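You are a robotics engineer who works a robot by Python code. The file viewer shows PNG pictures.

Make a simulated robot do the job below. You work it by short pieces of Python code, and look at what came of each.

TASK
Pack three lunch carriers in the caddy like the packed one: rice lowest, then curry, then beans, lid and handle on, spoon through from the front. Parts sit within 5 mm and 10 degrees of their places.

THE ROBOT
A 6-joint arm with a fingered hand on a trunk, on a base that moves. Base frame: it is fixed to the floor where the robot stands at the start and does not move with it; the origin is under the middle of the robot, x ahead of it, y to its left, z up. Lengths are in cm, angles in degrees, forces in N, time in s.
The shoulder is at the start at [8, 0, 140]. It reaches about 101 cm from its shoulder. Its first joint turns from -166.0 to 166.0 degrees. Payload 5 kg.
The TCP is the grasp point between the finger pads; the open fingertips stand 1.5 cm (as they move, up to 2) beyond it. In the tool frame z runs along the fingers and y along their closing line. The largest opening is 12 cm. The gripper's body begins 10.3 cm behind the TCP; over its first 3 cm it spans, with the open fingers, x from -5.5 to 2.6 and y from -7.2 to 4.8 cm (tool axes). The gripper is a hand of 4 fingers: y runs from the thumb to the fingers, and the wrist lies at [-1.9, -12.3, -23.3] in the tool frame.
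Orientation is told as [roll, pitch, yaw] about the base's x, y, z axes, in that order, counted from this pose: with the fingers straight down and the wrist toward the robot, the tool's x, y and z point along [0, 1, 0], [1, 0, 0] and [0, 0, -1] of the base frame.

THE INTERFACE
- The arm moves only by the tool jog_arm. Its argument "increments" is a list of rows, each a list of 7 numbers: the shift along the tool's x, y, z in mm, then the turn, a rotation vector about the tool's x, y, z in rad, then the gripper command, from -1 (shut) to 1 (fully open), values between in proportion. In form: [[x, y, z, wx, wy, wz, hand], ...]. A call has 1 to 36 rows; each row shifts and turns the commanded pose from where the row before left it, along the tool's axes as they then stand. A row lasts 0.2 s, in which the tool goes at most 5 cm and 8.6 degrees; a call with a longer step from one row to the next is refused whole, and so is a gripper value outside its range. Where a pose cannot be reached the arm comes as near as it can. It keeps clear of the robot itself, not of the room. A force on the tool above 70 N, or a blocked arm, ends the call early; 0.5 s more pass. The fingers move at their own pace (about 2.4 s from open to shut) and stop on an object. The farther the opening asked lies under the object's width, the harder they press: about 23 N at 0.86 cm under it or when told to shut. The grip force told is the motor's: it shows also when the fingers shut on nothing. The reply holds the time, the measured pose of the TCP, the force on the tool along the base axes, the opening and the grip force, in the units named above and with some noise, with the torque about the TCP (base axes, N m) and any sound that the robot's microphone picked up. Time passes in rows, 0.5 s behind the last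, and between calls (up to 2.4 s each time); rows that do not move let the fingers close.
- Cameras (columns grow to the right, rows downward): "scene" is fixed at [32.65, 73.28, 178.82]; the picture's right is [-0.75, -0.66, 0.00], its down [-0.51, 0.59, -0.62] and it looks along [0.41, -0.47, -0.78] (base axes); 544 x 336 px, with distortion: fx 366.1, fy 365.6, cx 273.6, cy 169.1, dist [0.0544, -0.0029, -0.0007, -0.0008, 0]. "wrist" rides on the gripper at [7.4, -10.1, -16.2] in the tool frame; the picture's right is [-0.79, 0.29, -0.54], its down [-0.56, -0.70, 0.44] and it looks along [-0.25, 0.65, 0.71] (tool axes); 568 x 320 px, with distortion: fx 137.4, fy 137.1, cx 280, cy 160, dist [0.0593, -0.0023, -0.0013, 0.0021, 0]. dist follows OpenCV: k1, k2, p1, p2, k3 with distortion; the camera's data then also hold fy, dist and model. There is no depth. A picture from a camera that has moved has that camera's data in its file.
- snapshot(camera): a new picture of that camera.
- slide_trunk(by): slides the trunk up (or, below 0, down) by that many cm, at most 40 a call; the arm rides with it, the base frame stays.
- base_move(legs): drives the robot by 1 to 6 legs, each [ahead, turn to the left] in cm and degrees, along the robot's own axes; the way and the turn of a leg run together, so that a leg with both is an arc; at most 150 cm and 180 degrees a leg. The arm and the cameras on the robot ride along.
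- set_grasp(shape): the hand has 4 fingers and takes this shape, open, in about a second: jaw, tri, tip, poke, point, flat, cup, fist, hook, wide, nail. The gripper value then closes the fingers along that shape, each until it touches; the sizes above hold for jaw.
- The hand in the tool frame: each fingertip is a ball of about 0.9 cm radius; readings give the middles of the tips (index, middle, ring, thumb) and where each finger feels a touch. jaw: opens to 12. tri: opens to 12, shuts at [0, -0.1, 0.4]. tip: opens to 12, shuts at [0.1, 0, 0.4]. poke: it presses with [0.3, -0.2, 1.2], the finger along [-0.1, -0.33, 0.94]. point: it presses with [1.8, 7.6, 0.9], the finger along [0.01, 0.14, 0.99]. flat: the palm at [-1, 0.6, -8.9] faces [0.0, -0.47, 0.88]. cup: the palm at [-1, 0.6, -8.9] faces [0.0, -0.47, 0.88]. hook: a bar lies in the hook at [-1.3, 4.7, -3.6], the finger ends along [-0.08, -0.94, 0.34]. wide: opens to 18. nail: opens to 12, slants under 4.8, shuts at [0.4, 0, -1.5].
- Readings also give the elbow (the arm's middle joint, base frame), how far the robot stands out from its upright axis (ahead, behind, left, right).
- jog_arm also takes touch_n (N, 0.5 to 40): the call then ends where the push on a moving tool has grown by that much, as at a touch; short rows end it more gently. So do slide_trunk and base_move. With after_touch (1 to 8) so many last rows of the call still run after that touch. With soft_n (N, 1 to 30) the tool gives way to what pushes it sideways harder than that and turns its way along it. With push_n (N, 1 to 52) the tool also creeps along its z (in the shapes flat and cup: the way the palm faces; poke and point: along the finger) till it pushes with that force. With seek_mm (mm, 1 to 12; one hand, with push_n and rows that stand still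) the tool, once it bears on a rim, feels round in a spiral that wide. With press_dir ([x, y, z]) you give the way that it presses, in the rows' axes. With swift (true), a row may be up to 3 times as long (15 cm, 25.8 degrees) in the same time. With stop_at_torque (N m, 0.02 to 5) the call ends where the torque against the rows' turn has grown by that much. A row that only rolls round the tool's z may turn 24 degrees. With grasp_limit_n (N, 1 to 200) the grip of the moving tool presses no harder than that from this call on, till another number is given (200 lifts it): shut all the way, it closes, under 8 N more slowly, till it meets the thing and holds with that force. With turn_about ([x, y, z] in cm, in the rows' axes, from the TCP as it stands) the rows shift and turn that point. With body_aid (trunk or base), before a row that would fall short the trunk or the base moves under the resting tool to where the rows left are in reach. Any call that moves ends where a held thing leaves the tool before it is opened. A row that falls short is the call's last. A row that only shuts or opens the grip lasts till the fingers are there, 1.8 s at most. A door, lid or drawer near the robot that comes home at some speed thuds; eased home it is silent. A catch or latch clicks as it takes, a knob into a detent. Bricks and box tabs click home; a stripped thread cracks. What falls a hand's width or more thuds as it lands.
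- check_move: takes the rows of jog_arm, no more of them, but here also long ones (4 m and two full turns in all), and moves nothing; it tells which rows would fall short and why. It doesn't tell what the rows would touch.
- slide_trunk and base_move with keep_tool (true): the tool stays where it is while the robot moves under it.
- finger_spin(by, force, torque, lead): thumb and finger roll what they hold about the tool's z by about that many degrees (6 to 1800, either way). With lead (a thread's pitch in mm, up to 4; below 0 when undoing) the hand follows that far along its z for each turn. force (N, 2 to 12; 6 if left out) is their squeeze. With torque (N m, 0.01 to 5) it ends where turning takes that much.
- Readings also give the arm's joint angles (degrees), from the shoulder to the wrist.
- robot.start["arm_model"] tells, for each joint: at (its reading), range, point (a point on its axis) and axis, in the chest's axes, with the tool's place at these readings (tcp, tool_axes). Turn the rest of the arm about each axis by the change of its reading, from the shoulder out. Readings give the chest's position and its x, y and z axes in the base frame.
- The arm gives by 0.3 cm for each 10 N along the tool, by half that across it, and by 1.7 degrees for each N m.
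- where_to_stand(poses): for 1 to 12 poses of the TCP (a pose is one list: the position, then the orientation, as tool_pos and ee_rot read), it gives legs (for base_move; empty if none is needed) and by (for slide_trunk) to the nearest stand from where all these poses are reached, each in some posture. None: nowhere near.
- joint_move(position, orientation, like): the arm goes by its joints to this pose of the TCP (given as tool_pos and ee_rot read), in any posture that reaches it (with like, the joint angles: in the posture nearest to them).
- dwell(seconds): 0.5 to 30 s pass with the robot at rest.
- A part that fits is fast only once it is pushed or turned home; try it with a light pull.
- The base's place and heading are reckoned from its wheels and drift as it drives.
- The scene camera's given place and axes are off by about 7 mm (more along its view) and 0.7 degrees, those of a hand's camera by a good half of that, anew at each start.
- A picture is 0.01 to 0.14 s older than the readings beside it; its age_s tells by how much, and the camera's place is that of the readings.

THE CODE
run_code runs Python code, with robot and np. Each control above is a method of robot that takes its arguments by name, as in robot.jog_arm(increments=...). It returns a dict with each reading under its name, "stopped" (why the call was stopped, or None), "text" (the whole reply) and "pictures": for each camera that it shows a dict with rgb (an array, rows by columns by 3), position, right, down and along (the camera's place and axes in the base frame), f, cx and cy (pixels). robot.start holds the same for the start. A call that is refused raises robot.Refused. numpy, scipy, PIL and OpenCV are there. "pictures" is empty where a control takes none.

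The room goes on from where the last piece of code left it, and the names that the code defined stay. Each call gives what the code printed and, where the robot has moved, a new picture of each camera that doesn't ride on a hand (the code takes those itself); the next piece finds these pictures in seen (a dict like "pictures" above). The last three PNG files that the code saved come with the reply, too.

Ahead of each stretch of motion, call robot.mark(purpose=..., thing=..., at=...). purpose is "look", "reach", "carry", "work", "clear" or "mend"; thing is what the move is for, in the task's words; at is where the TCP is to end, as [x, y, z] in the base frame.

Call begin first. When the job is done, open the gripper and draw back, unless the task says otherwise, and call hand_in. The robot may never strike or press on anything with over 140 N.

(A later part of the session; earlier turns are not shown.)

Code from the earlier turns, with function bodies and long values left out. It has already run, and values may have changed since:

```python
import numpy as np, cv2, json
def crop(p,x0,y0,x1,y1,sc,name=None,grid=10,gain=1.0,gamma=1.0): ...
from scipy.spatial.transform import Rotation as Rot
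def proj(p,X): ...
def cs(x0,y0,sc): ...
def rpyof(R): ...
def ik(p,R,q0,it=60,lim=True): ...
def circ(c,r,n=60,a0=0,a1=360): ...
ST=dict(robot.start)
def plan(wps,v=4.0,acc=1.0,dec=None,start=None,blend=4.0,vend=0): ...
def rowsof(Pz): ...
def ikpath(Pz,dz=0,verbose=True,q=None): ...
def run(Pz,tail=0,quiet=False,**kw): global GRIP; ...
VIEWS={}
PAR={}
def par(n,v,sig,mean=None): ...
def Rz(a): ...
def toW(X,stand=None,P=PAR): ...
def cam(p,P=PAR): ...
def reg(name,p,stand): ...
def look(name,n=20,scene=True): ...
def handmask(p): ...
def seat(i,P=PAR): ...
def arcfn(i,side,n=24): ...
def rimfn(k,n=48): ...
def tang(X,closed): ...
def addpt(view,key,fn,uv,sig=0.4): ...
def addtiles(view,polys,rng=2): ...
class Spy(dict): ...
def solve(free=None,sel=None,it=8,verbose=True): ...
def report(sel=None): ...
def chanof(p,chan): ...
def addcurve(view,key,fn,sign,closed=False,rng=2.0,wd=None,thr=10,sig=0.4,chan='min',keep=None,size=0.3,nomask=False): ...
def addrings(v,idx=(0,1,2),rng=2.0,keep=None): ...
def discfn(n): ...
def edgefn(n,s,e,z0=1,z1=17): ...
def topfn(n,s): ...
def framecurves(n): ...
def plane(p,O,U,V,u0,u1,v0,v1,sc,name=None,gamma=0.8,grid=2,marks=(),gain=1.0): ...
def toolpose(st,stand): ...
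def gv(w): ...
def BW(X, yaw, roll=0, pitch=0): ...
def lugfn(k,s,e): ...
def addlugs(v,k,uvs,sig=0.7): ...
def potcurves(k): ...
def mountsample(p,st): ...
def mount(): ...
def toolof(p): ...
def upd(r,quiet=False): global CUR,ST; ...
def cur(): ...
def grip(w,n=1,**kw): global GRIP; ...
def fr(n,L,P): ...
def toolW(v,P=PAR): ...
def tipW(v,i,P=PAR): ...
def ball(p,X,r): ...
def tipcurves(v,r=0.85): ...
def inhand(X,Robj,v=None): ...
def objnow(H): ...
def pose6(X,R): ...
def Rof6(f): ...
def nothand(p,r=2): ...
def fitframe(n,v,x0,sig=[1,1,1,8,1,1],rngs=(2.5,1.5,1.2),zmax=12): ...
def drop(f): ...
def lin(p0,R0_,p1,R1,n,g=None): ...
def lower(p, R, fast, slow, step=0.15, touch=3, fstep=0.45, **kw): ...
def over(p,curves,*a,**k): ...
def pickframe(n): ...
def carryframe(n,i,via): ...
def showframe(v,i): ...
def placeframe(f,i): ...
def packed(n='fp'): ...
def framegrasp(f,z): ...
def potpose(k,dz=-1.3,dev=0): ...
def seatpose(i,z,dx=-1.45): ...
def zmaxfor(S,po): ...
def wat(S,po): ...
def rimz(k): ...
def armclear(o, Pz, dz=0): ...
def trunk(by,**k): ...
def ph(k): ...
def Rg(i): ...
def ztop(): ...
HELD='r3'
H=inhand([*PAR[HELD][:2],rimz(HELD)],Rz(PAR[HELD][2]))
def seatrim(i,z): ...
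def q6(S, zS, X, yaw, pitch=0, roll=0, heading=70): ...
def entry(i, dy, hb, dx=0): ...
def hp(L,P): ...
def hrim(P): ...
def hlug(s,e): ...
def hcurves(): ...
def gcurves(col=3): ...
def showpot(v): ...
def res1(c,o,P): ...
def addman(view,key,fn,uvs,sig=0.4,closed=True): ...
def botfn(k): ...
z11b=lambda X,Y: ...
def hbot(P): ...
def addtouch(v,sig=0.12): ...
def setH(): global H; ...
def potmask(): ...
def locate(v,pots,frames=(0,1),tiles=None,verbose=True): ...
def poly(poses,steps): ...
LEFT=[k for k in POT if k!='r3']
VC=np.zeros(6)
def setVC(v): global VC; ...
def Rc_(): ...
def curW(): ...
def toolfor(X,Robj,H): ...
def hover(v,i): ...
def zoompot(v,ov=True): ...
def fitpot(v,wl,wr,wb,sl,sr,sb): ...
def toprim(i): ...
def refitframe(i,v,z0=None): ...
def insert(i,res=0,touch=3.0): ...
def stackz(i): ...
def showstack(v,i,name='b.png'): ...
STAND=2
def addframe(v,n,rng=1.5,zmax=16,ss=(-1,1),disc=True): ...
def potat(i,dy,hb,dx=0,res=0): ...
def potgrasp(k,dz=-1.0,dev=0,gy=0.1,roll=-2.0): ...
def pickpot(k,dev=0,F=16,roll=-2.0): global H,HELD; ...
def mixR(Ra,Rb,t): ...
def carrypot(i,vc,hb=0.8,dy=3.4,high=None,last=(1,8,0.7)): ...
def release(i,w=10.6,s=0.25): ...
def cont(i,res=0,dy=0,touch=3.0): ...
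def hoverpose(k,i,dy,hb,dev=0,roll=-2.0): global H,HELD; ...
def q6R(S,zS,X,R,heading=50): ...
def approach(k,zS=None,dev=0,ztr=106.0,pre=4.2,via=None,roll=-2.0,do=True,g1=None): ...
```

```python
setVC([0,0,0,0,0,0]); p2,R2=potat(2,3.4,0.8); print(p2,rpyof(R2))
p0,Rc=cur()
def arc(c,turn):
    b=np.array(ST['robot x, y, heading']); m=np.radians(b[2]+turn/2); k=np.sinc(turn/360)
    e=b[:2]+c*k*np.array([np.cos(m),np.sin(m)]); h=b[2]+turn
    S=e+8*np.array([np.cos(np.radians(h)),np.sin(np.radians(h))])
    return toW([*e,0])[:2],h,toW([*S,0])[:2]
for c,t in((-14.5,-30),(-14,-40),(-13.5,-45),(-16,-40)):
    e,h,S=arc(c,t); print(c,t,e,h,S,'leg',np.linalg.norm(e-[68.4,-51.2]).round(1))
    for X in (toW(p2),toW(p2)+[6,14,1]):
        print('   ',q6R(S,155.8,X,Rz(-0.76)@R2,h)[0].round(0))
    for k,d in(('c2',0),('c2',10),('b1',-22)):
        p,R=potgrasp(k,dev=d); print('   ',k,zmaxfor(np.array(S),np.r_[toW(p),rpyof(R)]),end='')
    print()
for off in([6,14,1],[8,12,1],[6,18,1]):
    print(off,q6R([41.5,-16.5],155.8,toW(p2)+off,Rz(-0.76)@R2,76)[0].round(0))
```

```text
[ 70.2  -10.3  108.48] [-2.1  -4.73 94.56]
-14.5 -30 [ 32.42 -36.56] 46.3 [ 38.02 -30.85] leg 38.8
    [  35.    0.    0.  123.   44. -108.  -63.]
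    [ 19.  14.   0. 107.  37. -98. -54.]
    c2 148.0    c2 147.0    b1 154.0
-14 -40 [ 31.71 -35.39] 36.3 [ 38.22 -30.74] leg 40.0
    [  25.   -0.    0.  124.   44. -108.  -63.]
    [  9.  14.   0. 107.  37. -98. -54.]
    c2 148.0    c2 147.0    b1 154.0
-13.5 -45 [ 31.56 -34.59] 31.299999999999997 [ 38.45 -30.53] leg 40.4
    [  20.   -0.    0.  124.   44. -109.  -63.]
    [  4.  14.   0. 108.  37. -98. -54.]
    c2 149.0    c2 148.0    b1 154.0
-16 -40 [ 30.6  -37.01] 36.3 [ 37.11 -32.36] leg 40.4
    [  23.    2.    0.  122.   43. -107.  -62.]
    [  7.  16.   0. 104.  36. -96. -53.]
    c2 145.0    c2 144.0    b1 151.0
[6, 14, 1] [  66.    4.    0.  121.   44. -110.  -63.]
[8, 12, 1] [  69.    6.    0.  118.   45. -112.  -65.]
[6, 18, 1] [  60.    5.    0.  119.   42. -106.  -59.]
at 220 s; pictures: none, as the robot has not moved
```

```python
robot.mark(purpose='carry',thing='rice pot',at=[70.4,-13.7,89.0])
trunk(ST['trunk travel left (down, up)'][1]-0.1)
p0,Rc=cur(); pw=p2+[5,16,1.0]
Pz=plan([(np.r_[p0[:2]+[-2.5,-5],pw[2]+0.3],mixR(Rc,R2,0.3),None,7),(pw,R2,None)],v=4,acc=0.7,dec=0.7); o=ikpath(Pz); assert o[:,7].max()<0.3
for p,R,g in Pz:
    c=toW(p)+R@H[0]
    if min(np.linalg.norm(c[:2]-topfn('g%d'%j,s)(PAR)[0][:2]) for j in range(3) for s in(-1,1))<9: assert c[2]-ph(HELD)>ztop()+0.8,c
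run(Pz,tail=1); print(ST['fingertips'])
r=upd(robot.base_move(legs=[[-14,-40]],keep_tool=True)); print(r['text'])
STAND=3; par('T3',PAR['T2'].copy(),[1,1,1.5]); look('st3'); VIEWS['st3']['mask']=potmask()
over(cam('st3'),sum([potcurves(k) for k in LEFT],[])+sum([gcurves(i) for i in range(3)],[]),(0,0,568,320),3,'a.png')
```

```text
t 221.3 pos [89.73 35.19 97.29] rot [-1.96 -3.25 94.57] F [-0.5, 1.1, -3.2] M [-0.01, 0.02, 0.02] w 10.68 16.0 q [38.6, 41.1, 0.0, 42.1, 36.4, -62.0, -68.6] chest [40.29, -24.81, 156.15]  
    {'touch': [[0.74, 4.86, -1.17], [-1.31, 5.22, 0.41], None, [-0.05, -4.51, -1.61]]}
rows 16 ikerr 0.01 qmin [  39.    3.    0.   41.   33. -108.  -69.] qmax [ 63.  42.   0. 121.  43. -62. -54.] dq 9.0 elbow zmin [ 48. -16. 116.]
t 225.1 pos [ 75.1    5.62 109.4 ] rot [-2.18 -4.63 94.52] F [0.9, 0.4, -3.5] M [-0.01, 0.02, 0.0] w 10.57 15.6 q [62.7, 3.0, 0.0, 121.7, 43.3, -108.2, -61.2] chest [40.25, -24.86, 156.16]  
    {'touch': [[0.6, 4.86, 0.58], [-1.17, 5.23, 0.44], None, [-0.12, -4.76, 0.43]]}
[[0.71, 5.56, 0.59], [-1.33, 5.85, 0.52], [-3.49, 5.59, -0.02], [-0.03, -5.53, 0.64]]
t 231.7 pos [ 75.29   5.32 109.36] rot [-1.95 -4.79 94.19] F [-0.5, -0.1, -3.8] M [-0.03, 0.03, -0.06] w 10.32 15.8 q [5.3, 13.9, 0.0, 107.3, 35.8, -96.4, -51.7] chest [32.6, -36.26, 155.96]  
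    {'touch': [[0.57, 4.94, 0.49], [-1.29, 5.12, 0.48], None, [-0.17, -4.79, 0.31]]}
time: 231.7
tool_pos: [75.2, 5.24, 109.38]
ee_rot: [-2.0, -4.7, 94.2]
ft_force: [-0.5, -0.1, -3.8]
moment: [-0.03, 0.03, -0.06]
gripper_width: 10.32
gripper_force: 15.8
shape: wide
fingertips: [[0.72, 5.44, 0.59], [-1.37, 5.73, 0.5], [-3.47, 5.46, 0.0], [0.12, -5.45, 0.46]]
touch: [[0.57, 4.94, 0.49], [-1.29, 5.12, 0.48], -, [-0.17, -4.79, 0.31]]
joint angles: [5.3, 13.9, 0.0, 107.3, 35.8, -96.4, -51.7]
elbow: [51.04, -24.8, 117.51]
trunk travel left (down, up): [-84.0, 0.0]
robot x, y, heading: [32.73, -36.14, 35.9]
stands out: [67.0, 29.6, 33.8, 33.8]
chest position: [32.6, -36.26, 155.96]
chest axes: [[0.8075, 0.5898, -0.0003], [-0.5898, 0.8075, 0.0], [0.0002, 0.0002, 1.0]]
at 232 s; pictures: scene, a.png
```

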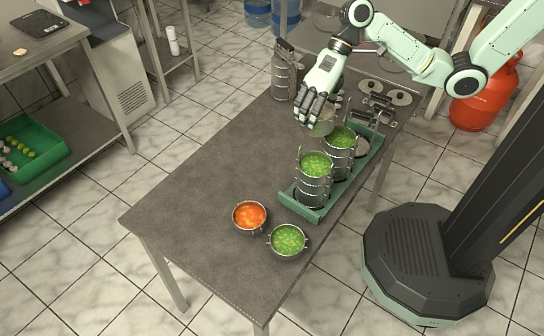

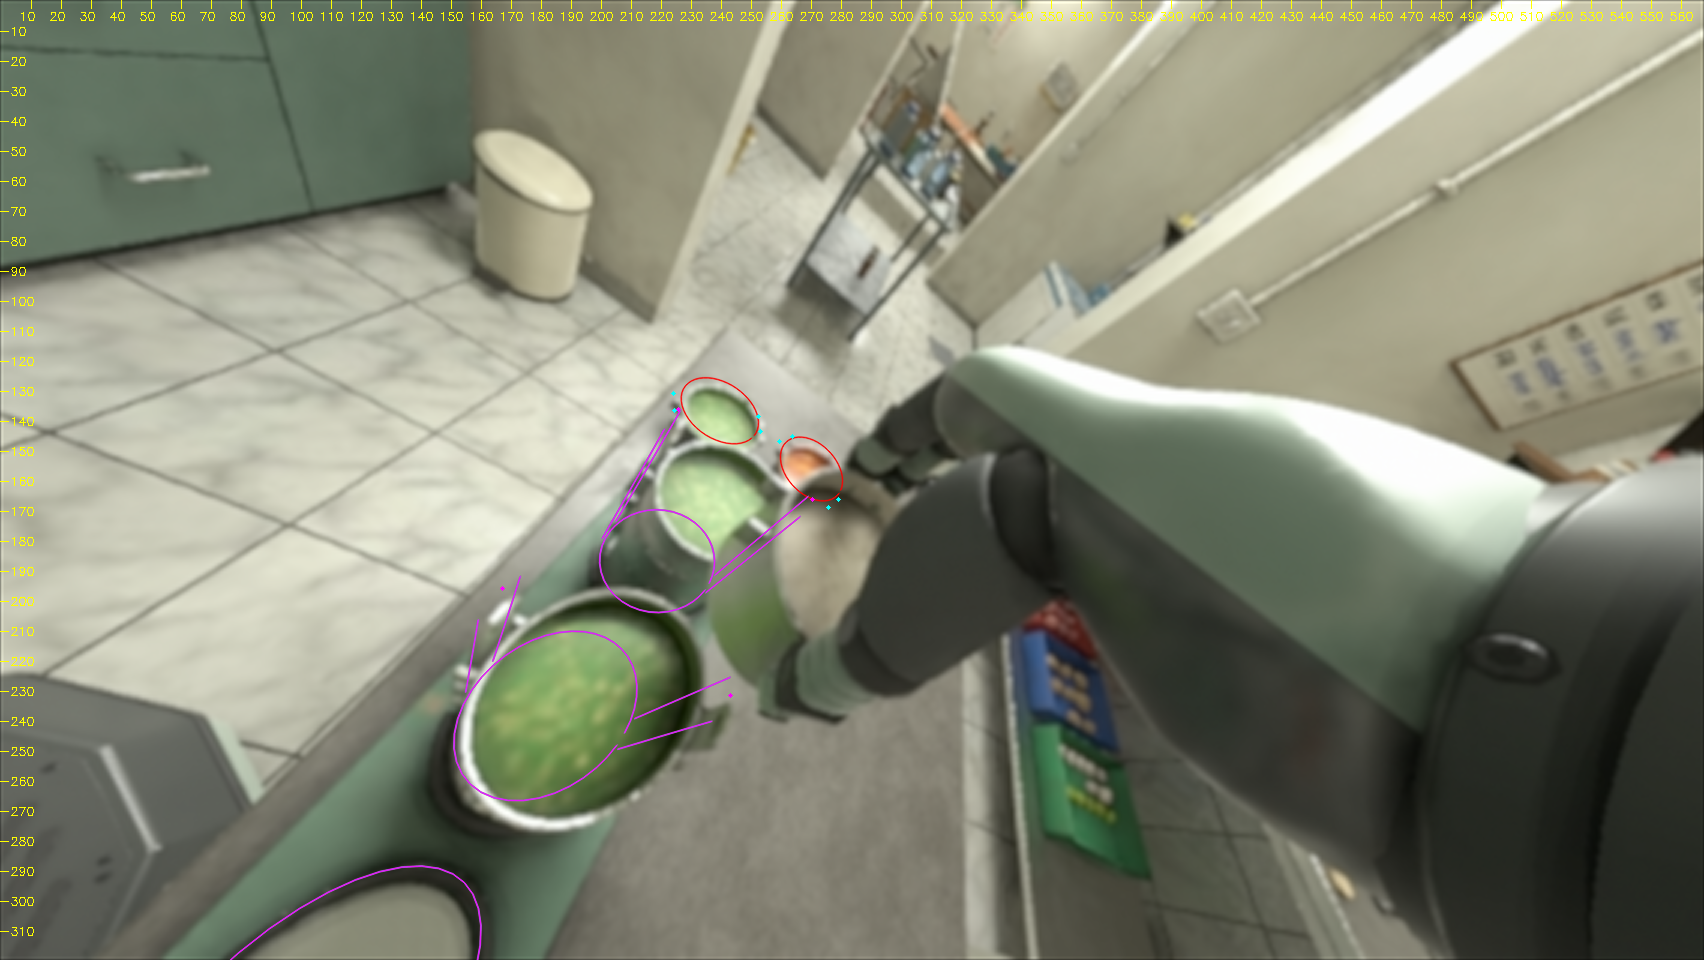

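```python
print({k:v for k,v in PAR.items() if not k.startswith('v_')})
crop(cam('st3'),130,110,290,290,6,'a.png')
```

```text
{'dS': array([-0.31, -0.49,  0.81, -0.78, -0.06,  0.28]), 'dW': array([ 0.29,  0.15,  0.62,  0.31,  0.19, -0.  ]), 'G': array([44.82, -6.45,  6.26, 29.99]), 'T-1': array([-0.,  0.,  0.]), 'T0': array([-0.26,  0.45,  0.44]), 'caddy': array([69.93,  0.28,  3.67]), 'cdim': array([13.53,  5.67, 83.67]), 'c1': array([ 62.06,  47.32, -13.42]), 'b1': array([63.71, 32.39, 34.51]), 'r1': array([75.49, 48.78, 23.25]), 'c2': array([ 77.14,  33.83, -22.05]), 'b2': array([88.88, 50.22, 35.52]), 'r2': array([90.53, 35.33,  3.65]), 'r3': array([102.3 ,  51.69, -14.19]), 'b3': array([103.97,  36.8 ,  -7.9 ]), 'c3': array([104.63,  18.92,  20.88]), 'pz': array([88.18, 86.85, 86.24,  4.89]), 'f0': array([ 85.47,  16.55, -11.12]), 'f1': array([92.04,  3.01,  1.02]), 'f2': array([100.92,  -9.18,  13.61]), 'fdim': array([ 5.23,  5.36,  1.03, 19.12]), 'zt': array([82.23]), 'lug': array([5.42, 1.28, 0.79]), 'h0': array([ 70.46, -12.8 ,  83.82,   4.  ,   0.27,   0.28]), 'zs': array([83.57]), 'g0': array([69.13, 13.83,  5.25]), 'fp': array([109.4, -20. ,  -9. ]), 'g1': array([69.96,  0.38,  4.32]), 'g2': array([ 70.7 , -13.24,   3.79]), 'T1': array([-0.32,  0.28, -0.77]), 'hp': array([70.06,  0.37, 98.72,  4.63,  0.8 , -0.14]), 'pb': array([4.87, 0.15]), 'T2': array([-0.33,  0.42, -0.76]), 'T3': array([-0.33,  0.42, -0.76])}
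at 232 s; pictures: a.png
```

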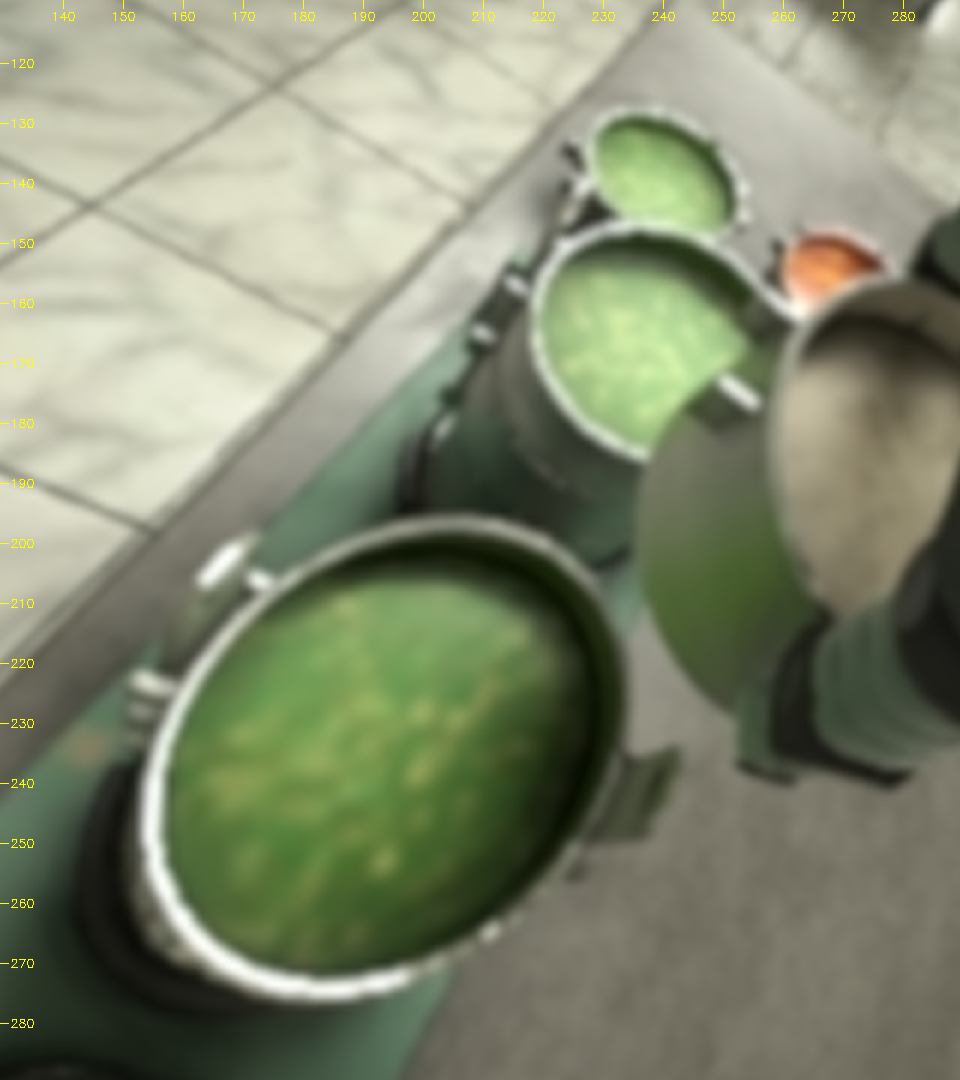

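```python
z=cs(130,110,6); v='st3'
toprim=lambda i:(lambda P: fr('g%d'%i,circ([0,0,15.1],P['pz'][3],48),P))
addman(v,'m1',toprim(1),[z(*q) for q in[(152,840),(170,740),(240,625),(350,545),(460,521),(560,555),(615,630),(620,740),(560,860),(400,978),(320,992),(200,945)]],0.7)
addman(v,'m0',toprim(0),[z(*q) for q in[(535,320),(555,258),(640,226),(720,243),(780,300),(560,395),(640,455)]],0.7)
addman(v,'mb',rimfn('b1'),[z(*q) for q in[(587,160),(620,115),(680,120),(735,180)]],0.7)
solve(['T3','v_'+v],verbose=False); drop(lambda k:k[0]==v)
for rng in(2,1.3):
    for k in LEFT: addcurve(v,k,rimfn(k),1,True,rng=rng,size=.2,sig=0.5)
    for i in range(3): addframe(v,'g%d'%i,rng=rng,zmax=16)
    addtiles(v,[[(0,100),(140,75),(150,105),(210,115),(215,135),(100,250),(60,225),(0,215)]],2)
    solve(['T3','v_'+v],verbose=rng==1.3)
report(lambda k:k[0]==v)
over(cam('st3'),sum([potcurves(k) for k in LEFT],[])+sum([gcurves(i) for i in range(3)],[])+[toprim(0)(PAR),toprim(1)(PAR)],(110,110,290,320),5,'a.png')
```

```text
T3 [-1.02  1.33 -0.05] +- [0.06 0.05 0.11]
v_st3 [-0.    0.   -0.01 -0.15 -0.04  0.  ] +- [0.05 0.05 0.04 0.04 0.03 0.1 ]
('st3', 'b1') 25 med 0.33 rms 0.48 
('st3', 'c2') 9 med 0.17 rms 0.25 
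('st3', 'g0rim3') 30 med 0.26 rms 0.34 
('st3', 'g1rim3') 36 med 0.53 rms 0.53 
('st3', 'g2disc') 3 med 0.45 rms 0.50 
('st3', 'tiles') 98 med 0.16 rms 0.35
at 232 s; pictures: a.png
```

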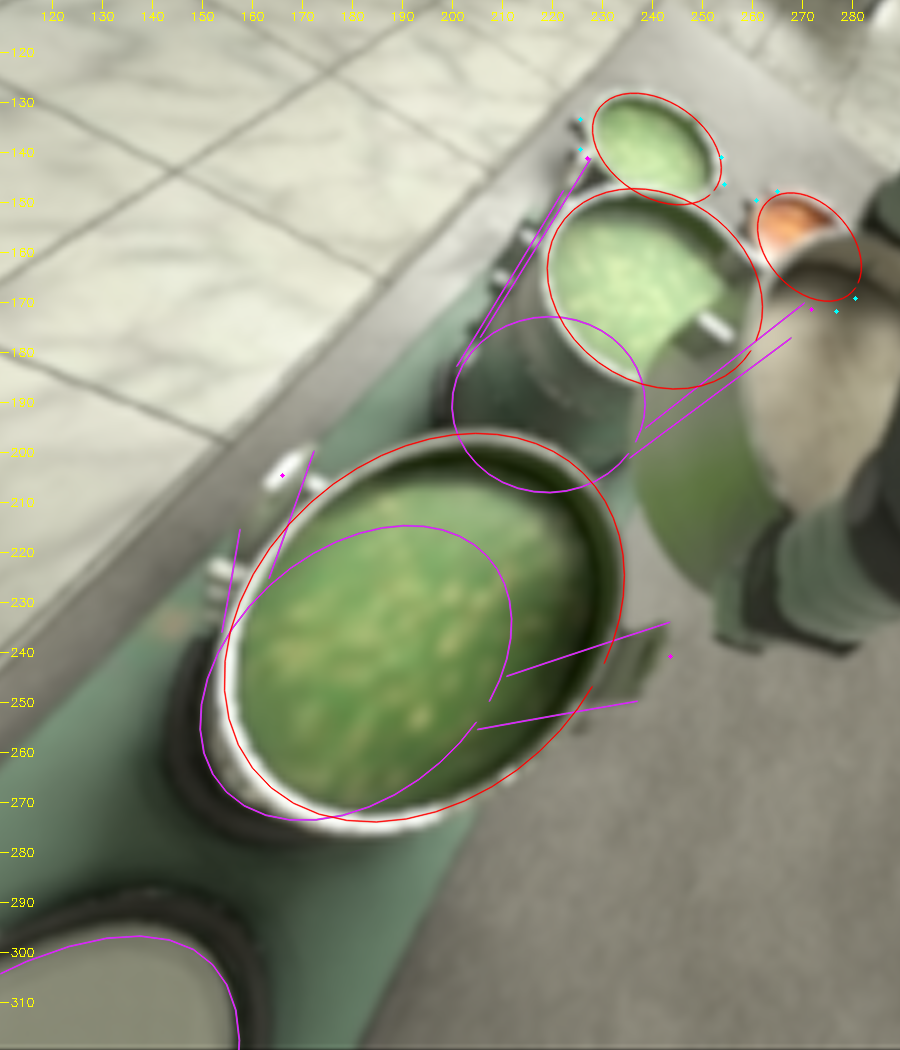

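```python
setVC('st3'); p2,R2=potat(2,3.4,0.8)
Pz=plan([(p2+[1,7,0.8],R2,None,5),(p2,R2,None)],v=3.5,acc=0.7,dec=0.5); o=ikpath(Pz); assert o[:,7].max()<0.3
run(Pz,tail=1); print(ST['fingertips'])
def hover(v,i):
    look(v); H0=pose6(*objnow(H))
    locate(v,[k for k in LEFT if proj(cam(v),[*PAR[k][:2],86])[0,0]<285 or proj(cam(v),[*PAR[k][:2],86])[0,1]>245],frames=range(3)); setVC(v)
    par('hp',pose6(*objnow(H)),[.4,.4,.3,3,2,4]); print('hp',PAR['hp']); zoompot(v); report(lambda k:k[0]==v)
hover('r2h',2)
```

```text
rows 11 ikerr 0.00 qmin [   5.   -0.    0.  107.   36. -109.  -64.] qmax [ 26.  14.   0. 123.  44. -96. -52.] dq 3.0 elbow zmin [ 43. -31. 115.]
t 234.3 pos [ 70.79 -11.09 108.68] rot [-2.09 -4.94 93.74] F [-1.0, 0.6, -4.0] M [-0.02, 0.03, 0.01] w 10.31 16.1 q [25.6, -0.1, 0.0, 123.7, 44.3, -108.8, -63.3] chest [32.61, -36.25, 155.96]  
    {'touch': [[0.62, 4.71, 0.69], [-1.26, 5.1, 0.5], None, [-0.1, -4.9, 0.42]]}
[[0.72, 5.44, 0.59], [-1.37, 5.73, 0.5], [-3.47, 5.46, 0.0], [0.12, -5.45, 0.46]]
v_r2h [ 0.04 -0.13  0.02 -0.21 -0.15  0.03] +- [0.03 0.03 0.04 0.07 0.08 0.08]
hp [ 70.55  -9.93 109.85   3.72   1.49  -0.13]
('r2h', 'b1') 9 med 0.17 rms 0.46 
('r2h', 'g0rim3') 15 med 0.25 rms 0.27 
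('r2h', 'g1rim3') 15 med 0.65 rms 0.66 
('r2h', 'g2disc') 31 med 0.57 rms 0.65 
('r2h', 'g2e1-1') 5 med 0.13 rms 0.19
at 234 s; pictures: scene, a.png, b.png
```

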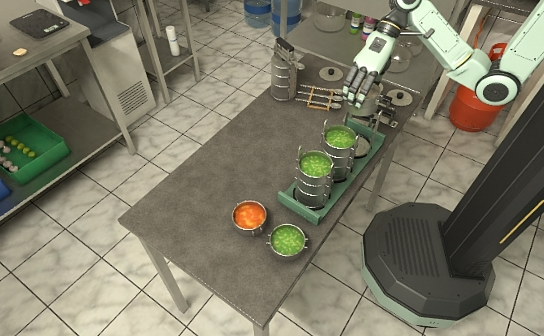

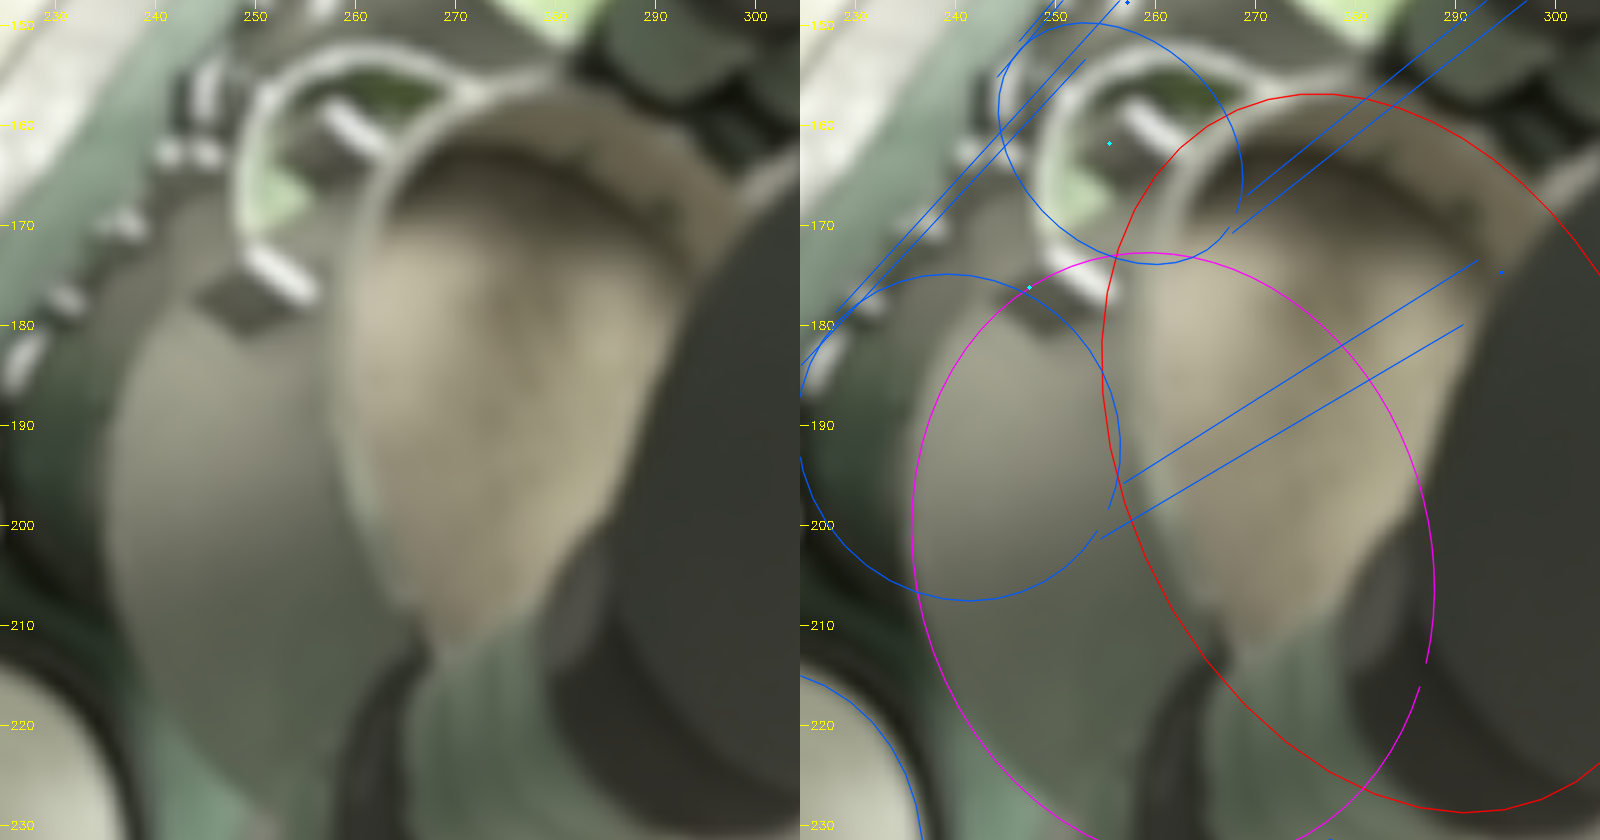

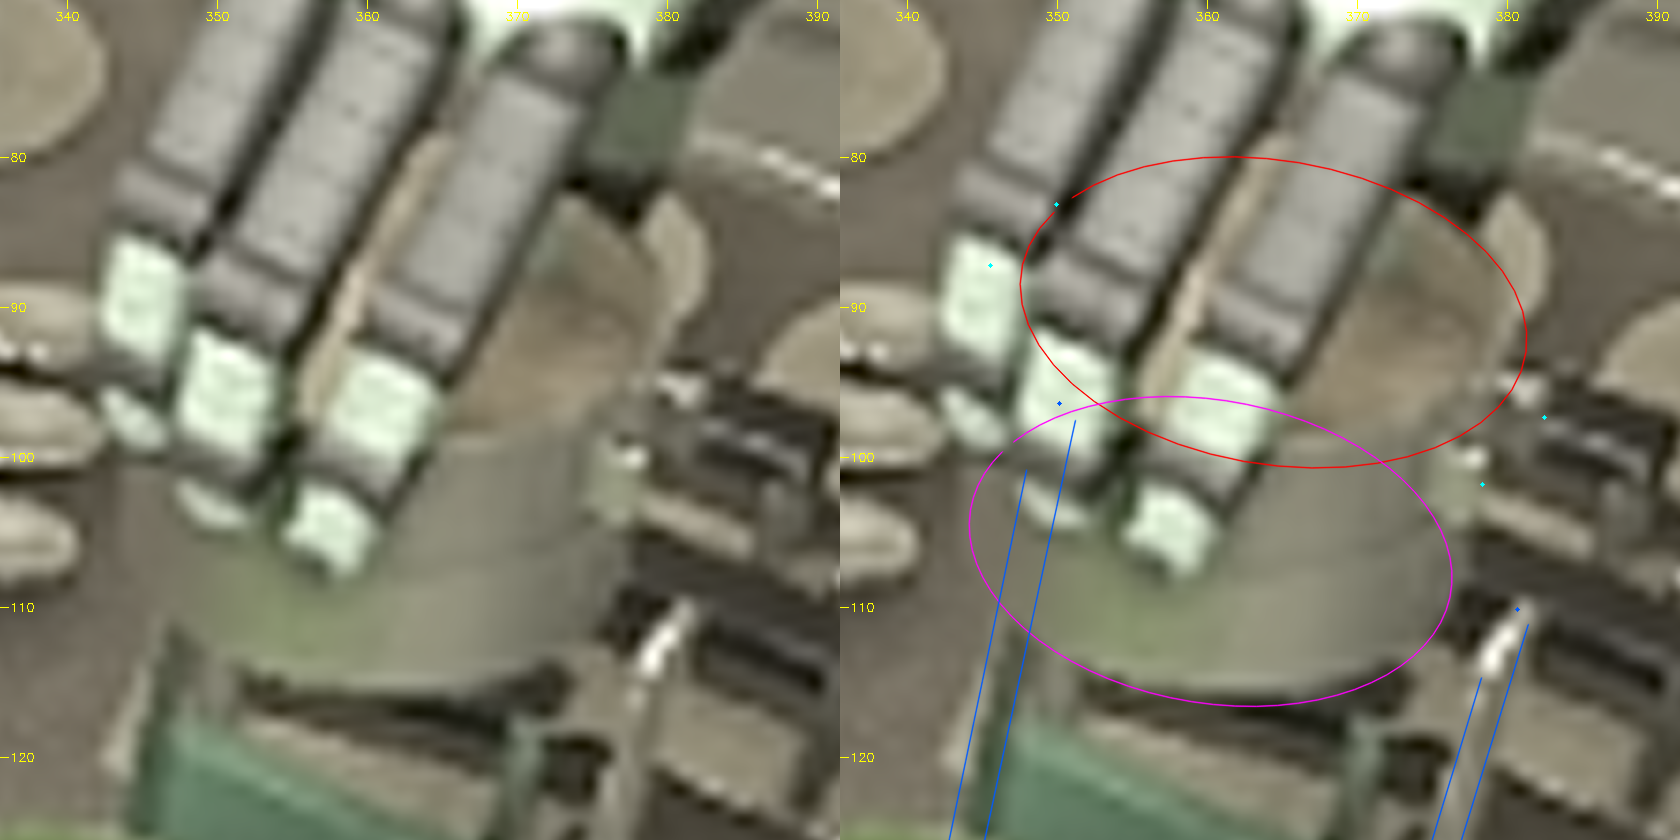

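```python
fitpot('r2h',[(333,110),(257,259)],[(330,400),(334,300),(360,195),(424,103),(500,70),(343,500),(378,590)],[(104,450),(105,550),(124,640),(165,722),(240,802),(122,380)],[(634,458),(688,386)],[(480,448),(560,441),(620,411),(667,350)],[])
```

```text
hp [ 70.6   -9.89 109.95   2.83   2.38   5.18] +- [0.04 0.05 0.09 0.79 0.65 0.73]
('r2h', 'hpl1') 2 med 0.48 rms 0.49 [0.4 0.6]
('r2h', 'hpl-1') 2 med 0.22 rms 0.25 [-0.3 -0.1]
('r2h_s', 'hpl1') 2 med 0.47 rms 0.53 [0.7 0.2]
('r2h_s', 'hpl-1') 2 med 1.09 rms 1.13 [1.4 0.8]
('r2h', 'hprim') 7 med 0.42 rms 0.66 
('r2h', 'hpbot') 6 med 0.19 rms 0.34 
('r2h_s', 'hprim') 4 med 0.22 rms 0.49 
('r2h', 'hptouch') 3 med 0.09 rms 0.12
at 234 s; pictures: a.png, b.png
```

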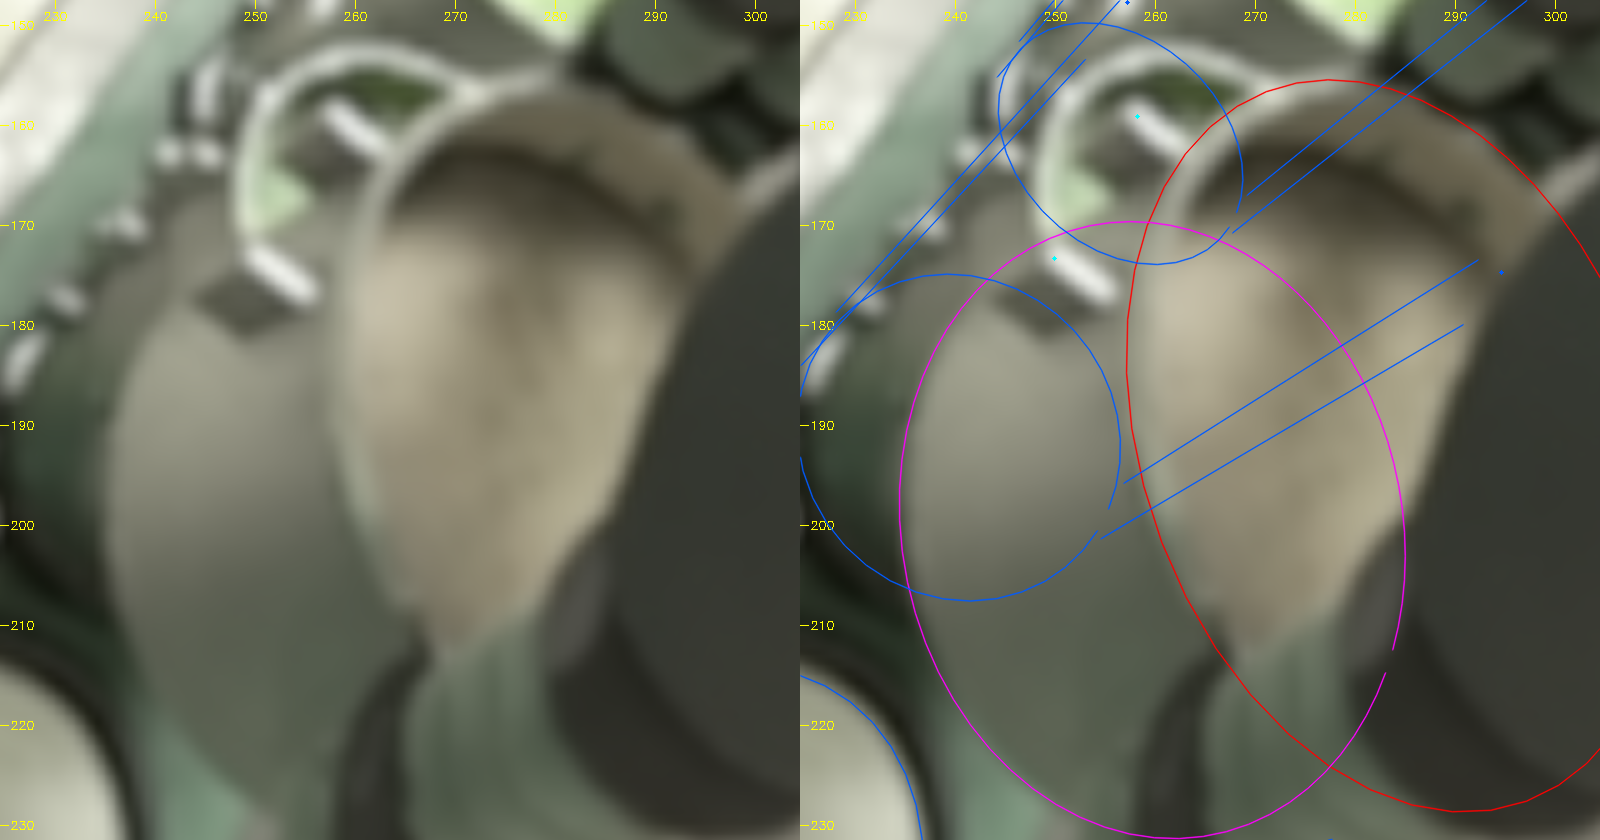

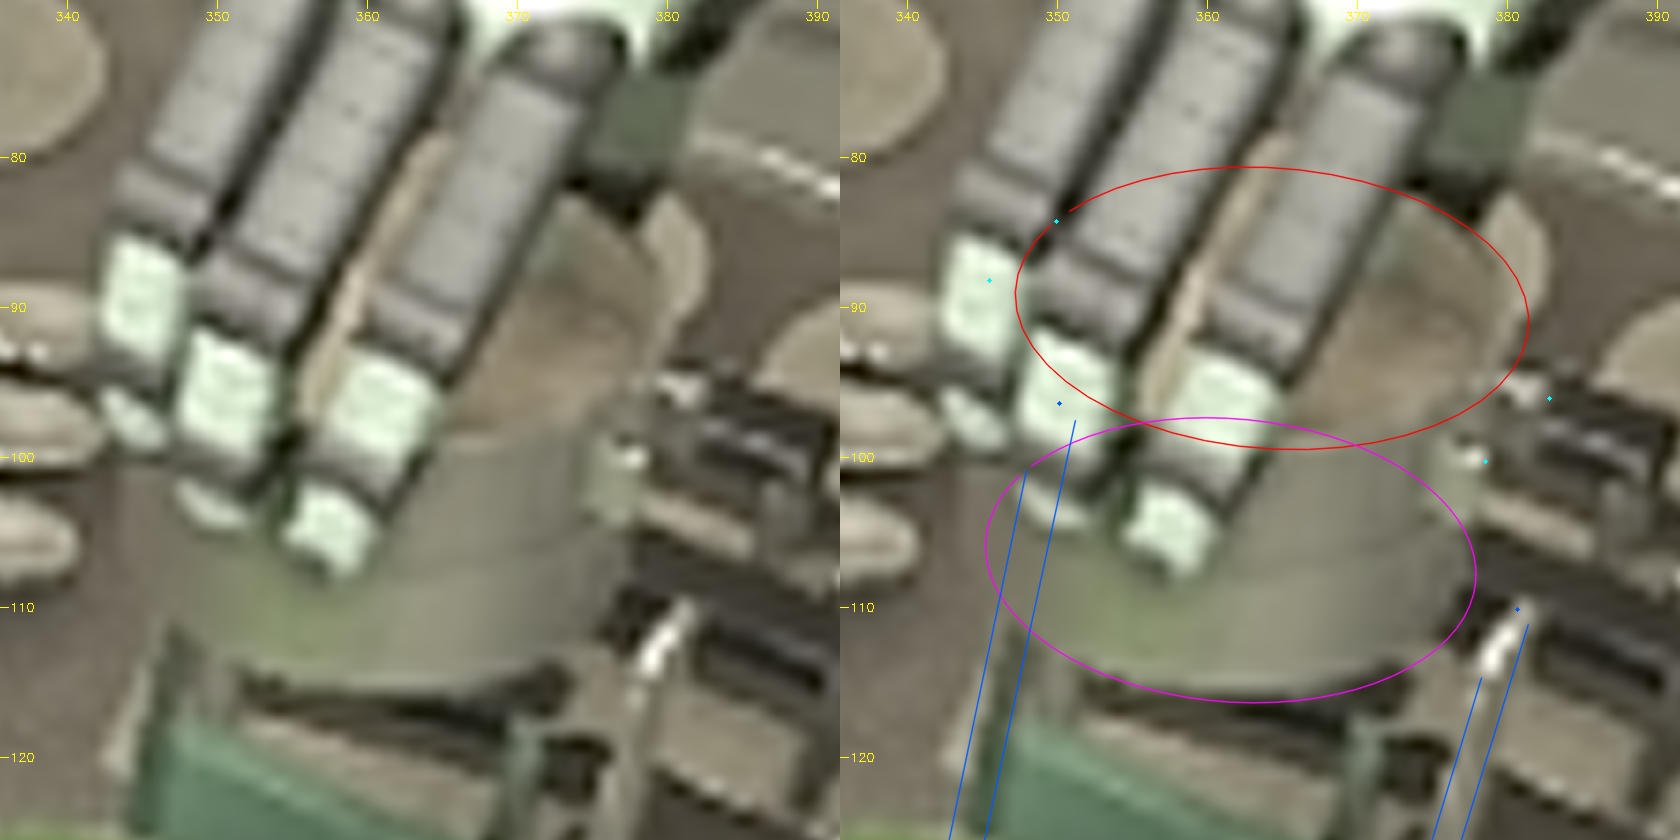

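```python
setH(); print(H[0]); LEAN=2.0
for res in(0,1,1.5):
    p,R=potat(2,0,stackz(2)-PAR['fdim'][3],res=res); print(res,p,rpyof(R))
    Rw=Rz(PAR['T3'][2])@R; pw=toW(p+VC[:3])
    print('  straps in tool',[((topfn('g2',s)(PAR)[0]-pw)@Rw).round(2) for s in(-1,1)], 'M rim edge in tool',((np.r_[PAR['g1'][:2]+[0.3,-5.05],98.7]-pw)@Rw).round(2),((np.r_[PAR['g1'][:2]+[0.3,-5.05],92.5]-pw)@Rw).round(2))
```

```text
[-0.84  0.05 -1.21]
0 [ 71.02 -14.55  88.37] [-7.29 -4.47 95.14]
  straps in tool [array([  2.84,   1.28, -14.72]), array([ -7.8 ,   1.04, -13.38])] M rim edge in tool [-2.21  9.41 -9.4 ] [-1.43  8.93 -3.27]
1 [ 71.05 -14.55  88.38] [-6.28 -4.49 95.06]
  straps in tool [array([  3.12,   1.28, -14.66]), array([ -7.53,   1.06, -13.51])] M rim edge in tool [-2.01  9.41 -9.43] [-1.33  8.93 -3.28]
1.5 [ 71.06 -14.55  88.39] [-5.78 -4.5  95.02]
  straps in tool [array([  3.27,   1.28, -14.63]), array([ -7.4 ,   1.06, -13.57])] M rim edge in tool [-1.9   9.42 -9.44] [-1.28  8.93 -3.29]
at 234 s; pictures: none, as the robot has not moved
```

```python
insert(2,1.8)
```

```text
rows 36 ikerr 0.00 qmin [  26.   -7.    0.   94.   41. -109.  -95.] qmax [ 31.   0.   0. 124.  44. -84. -63.] dq 2.0 elbow zmin [ 39. -32. 115.]
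t 244.2 pos [ 70.96 -14.66  88.93] rot [-5.74 -4.13 94.9 ] F [-1.8, 1.6, -2.2] M [-0.04, 0.0, 0.01] w 10.32 16.0 q [31.0, -7.1, 0.0, 97.2, 41.2, -85.4, -93.2] chest [32.56, -36.24, 155.96] STOP stopped in row 29: the force on the tool changed by as much as was asked; the commanded pose now lies on the row's line, as far along as the tool got
    {'touch': [[0.64, 4.9, 0.58], [-1.19, 5.05, 0.49], None, [-0.13, -4.76, 0.41]], 'stopped in row 29': "the force on the tool changed by as much as was asked; the commanded pose now lies on the row's line, as far along as the tool got"}
rim at [ 70.69 -13.44  90.24] want [ 70.7  -13.24  89.71]
at 244 s; pictures: scene, a.png, b.png
```

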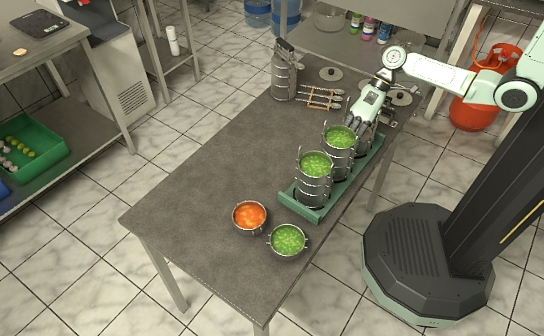

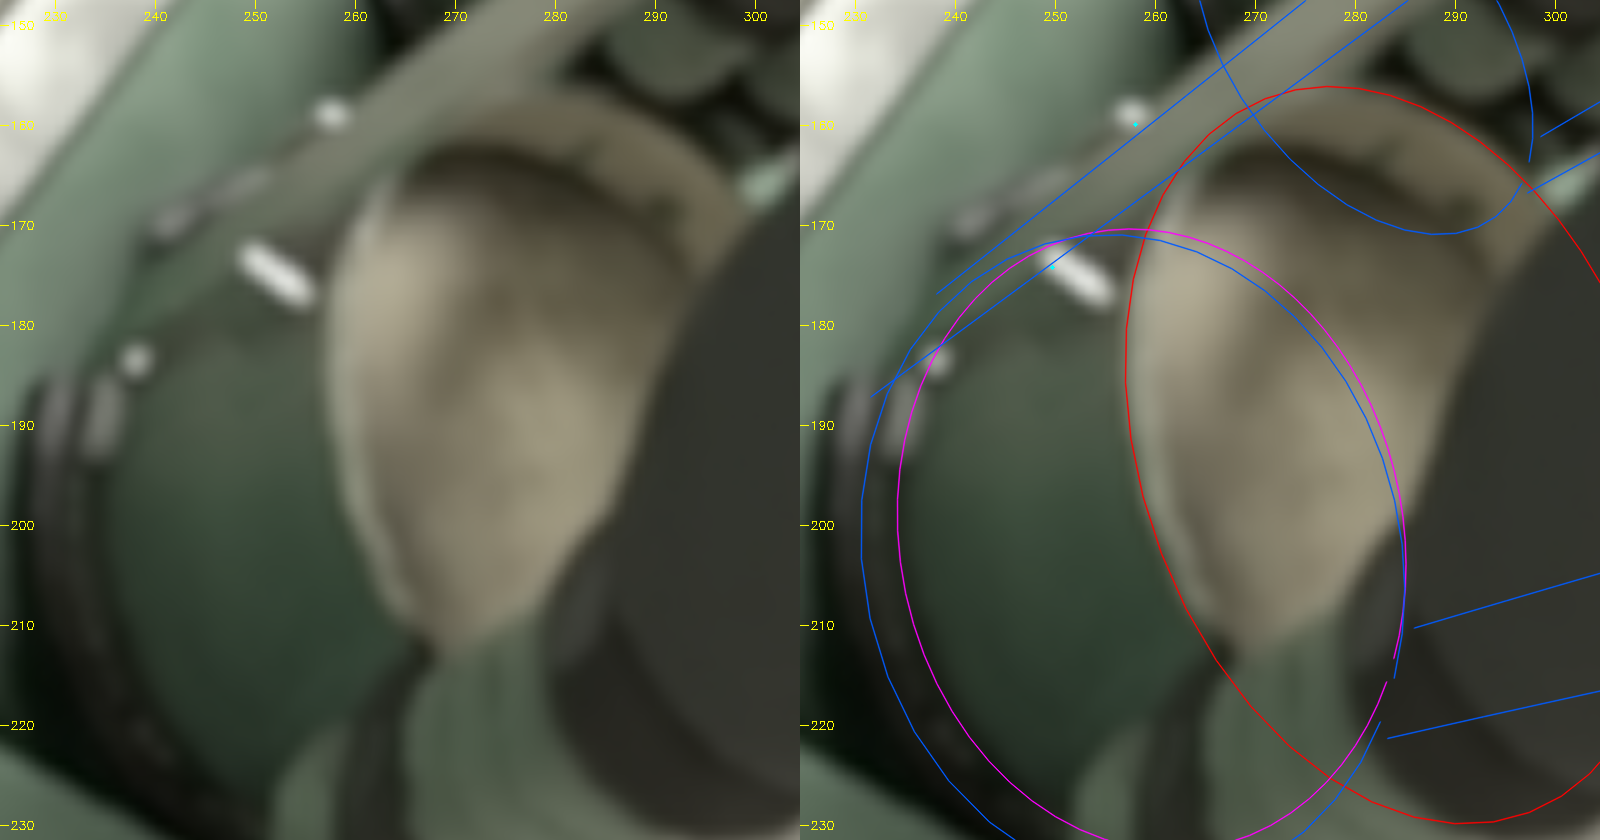

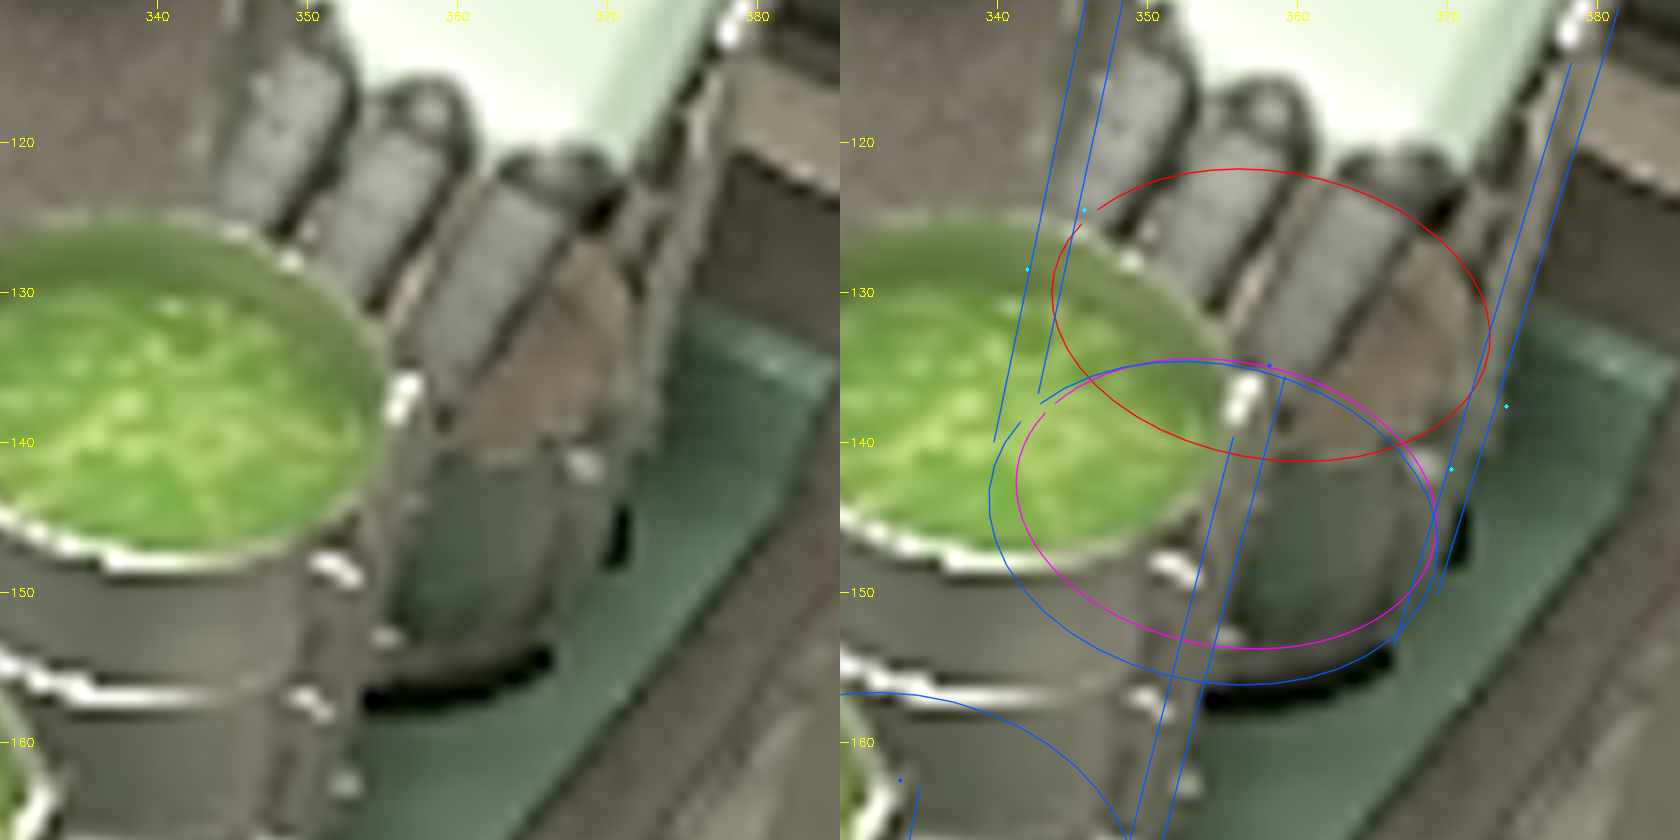

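```python
release(2,10.7,0.05)
look('r2rel'); showstack('r2rel',2,'b.png')
over(cam('r2rel'),gcurves(2)+[fr('g2',circ([0,0,6.3],4.9),PAR)],(200,120,320,240),8,'a.png')
```

```text
t 245.3 pos [ 71.06 -14.81  88.95] rot [-5.55 -4.45 94.94] F [-0.6, 3.0, 1.1] M [-0.03, 0.0, -0.04] w 10.72 0.1 q [31.4, -7.0, 0.0, 96.9, 41.6, -85.7, -93.5] chest [32.57, -36.23, 155.96]  
    {'touch': [[0.66, 5.07, -0.05], [-1.23, 5.33, 0.56], None, [0.35, -5.86, 1.11]]}
[[0.85, 5.86, 0.58], [-1.33, 6.07, 0.47], [-3.56, 5.59, 0.04], [0.07, -5.51, 0.64]]
at 245 s; pictures: scene, b.png, a.png
```

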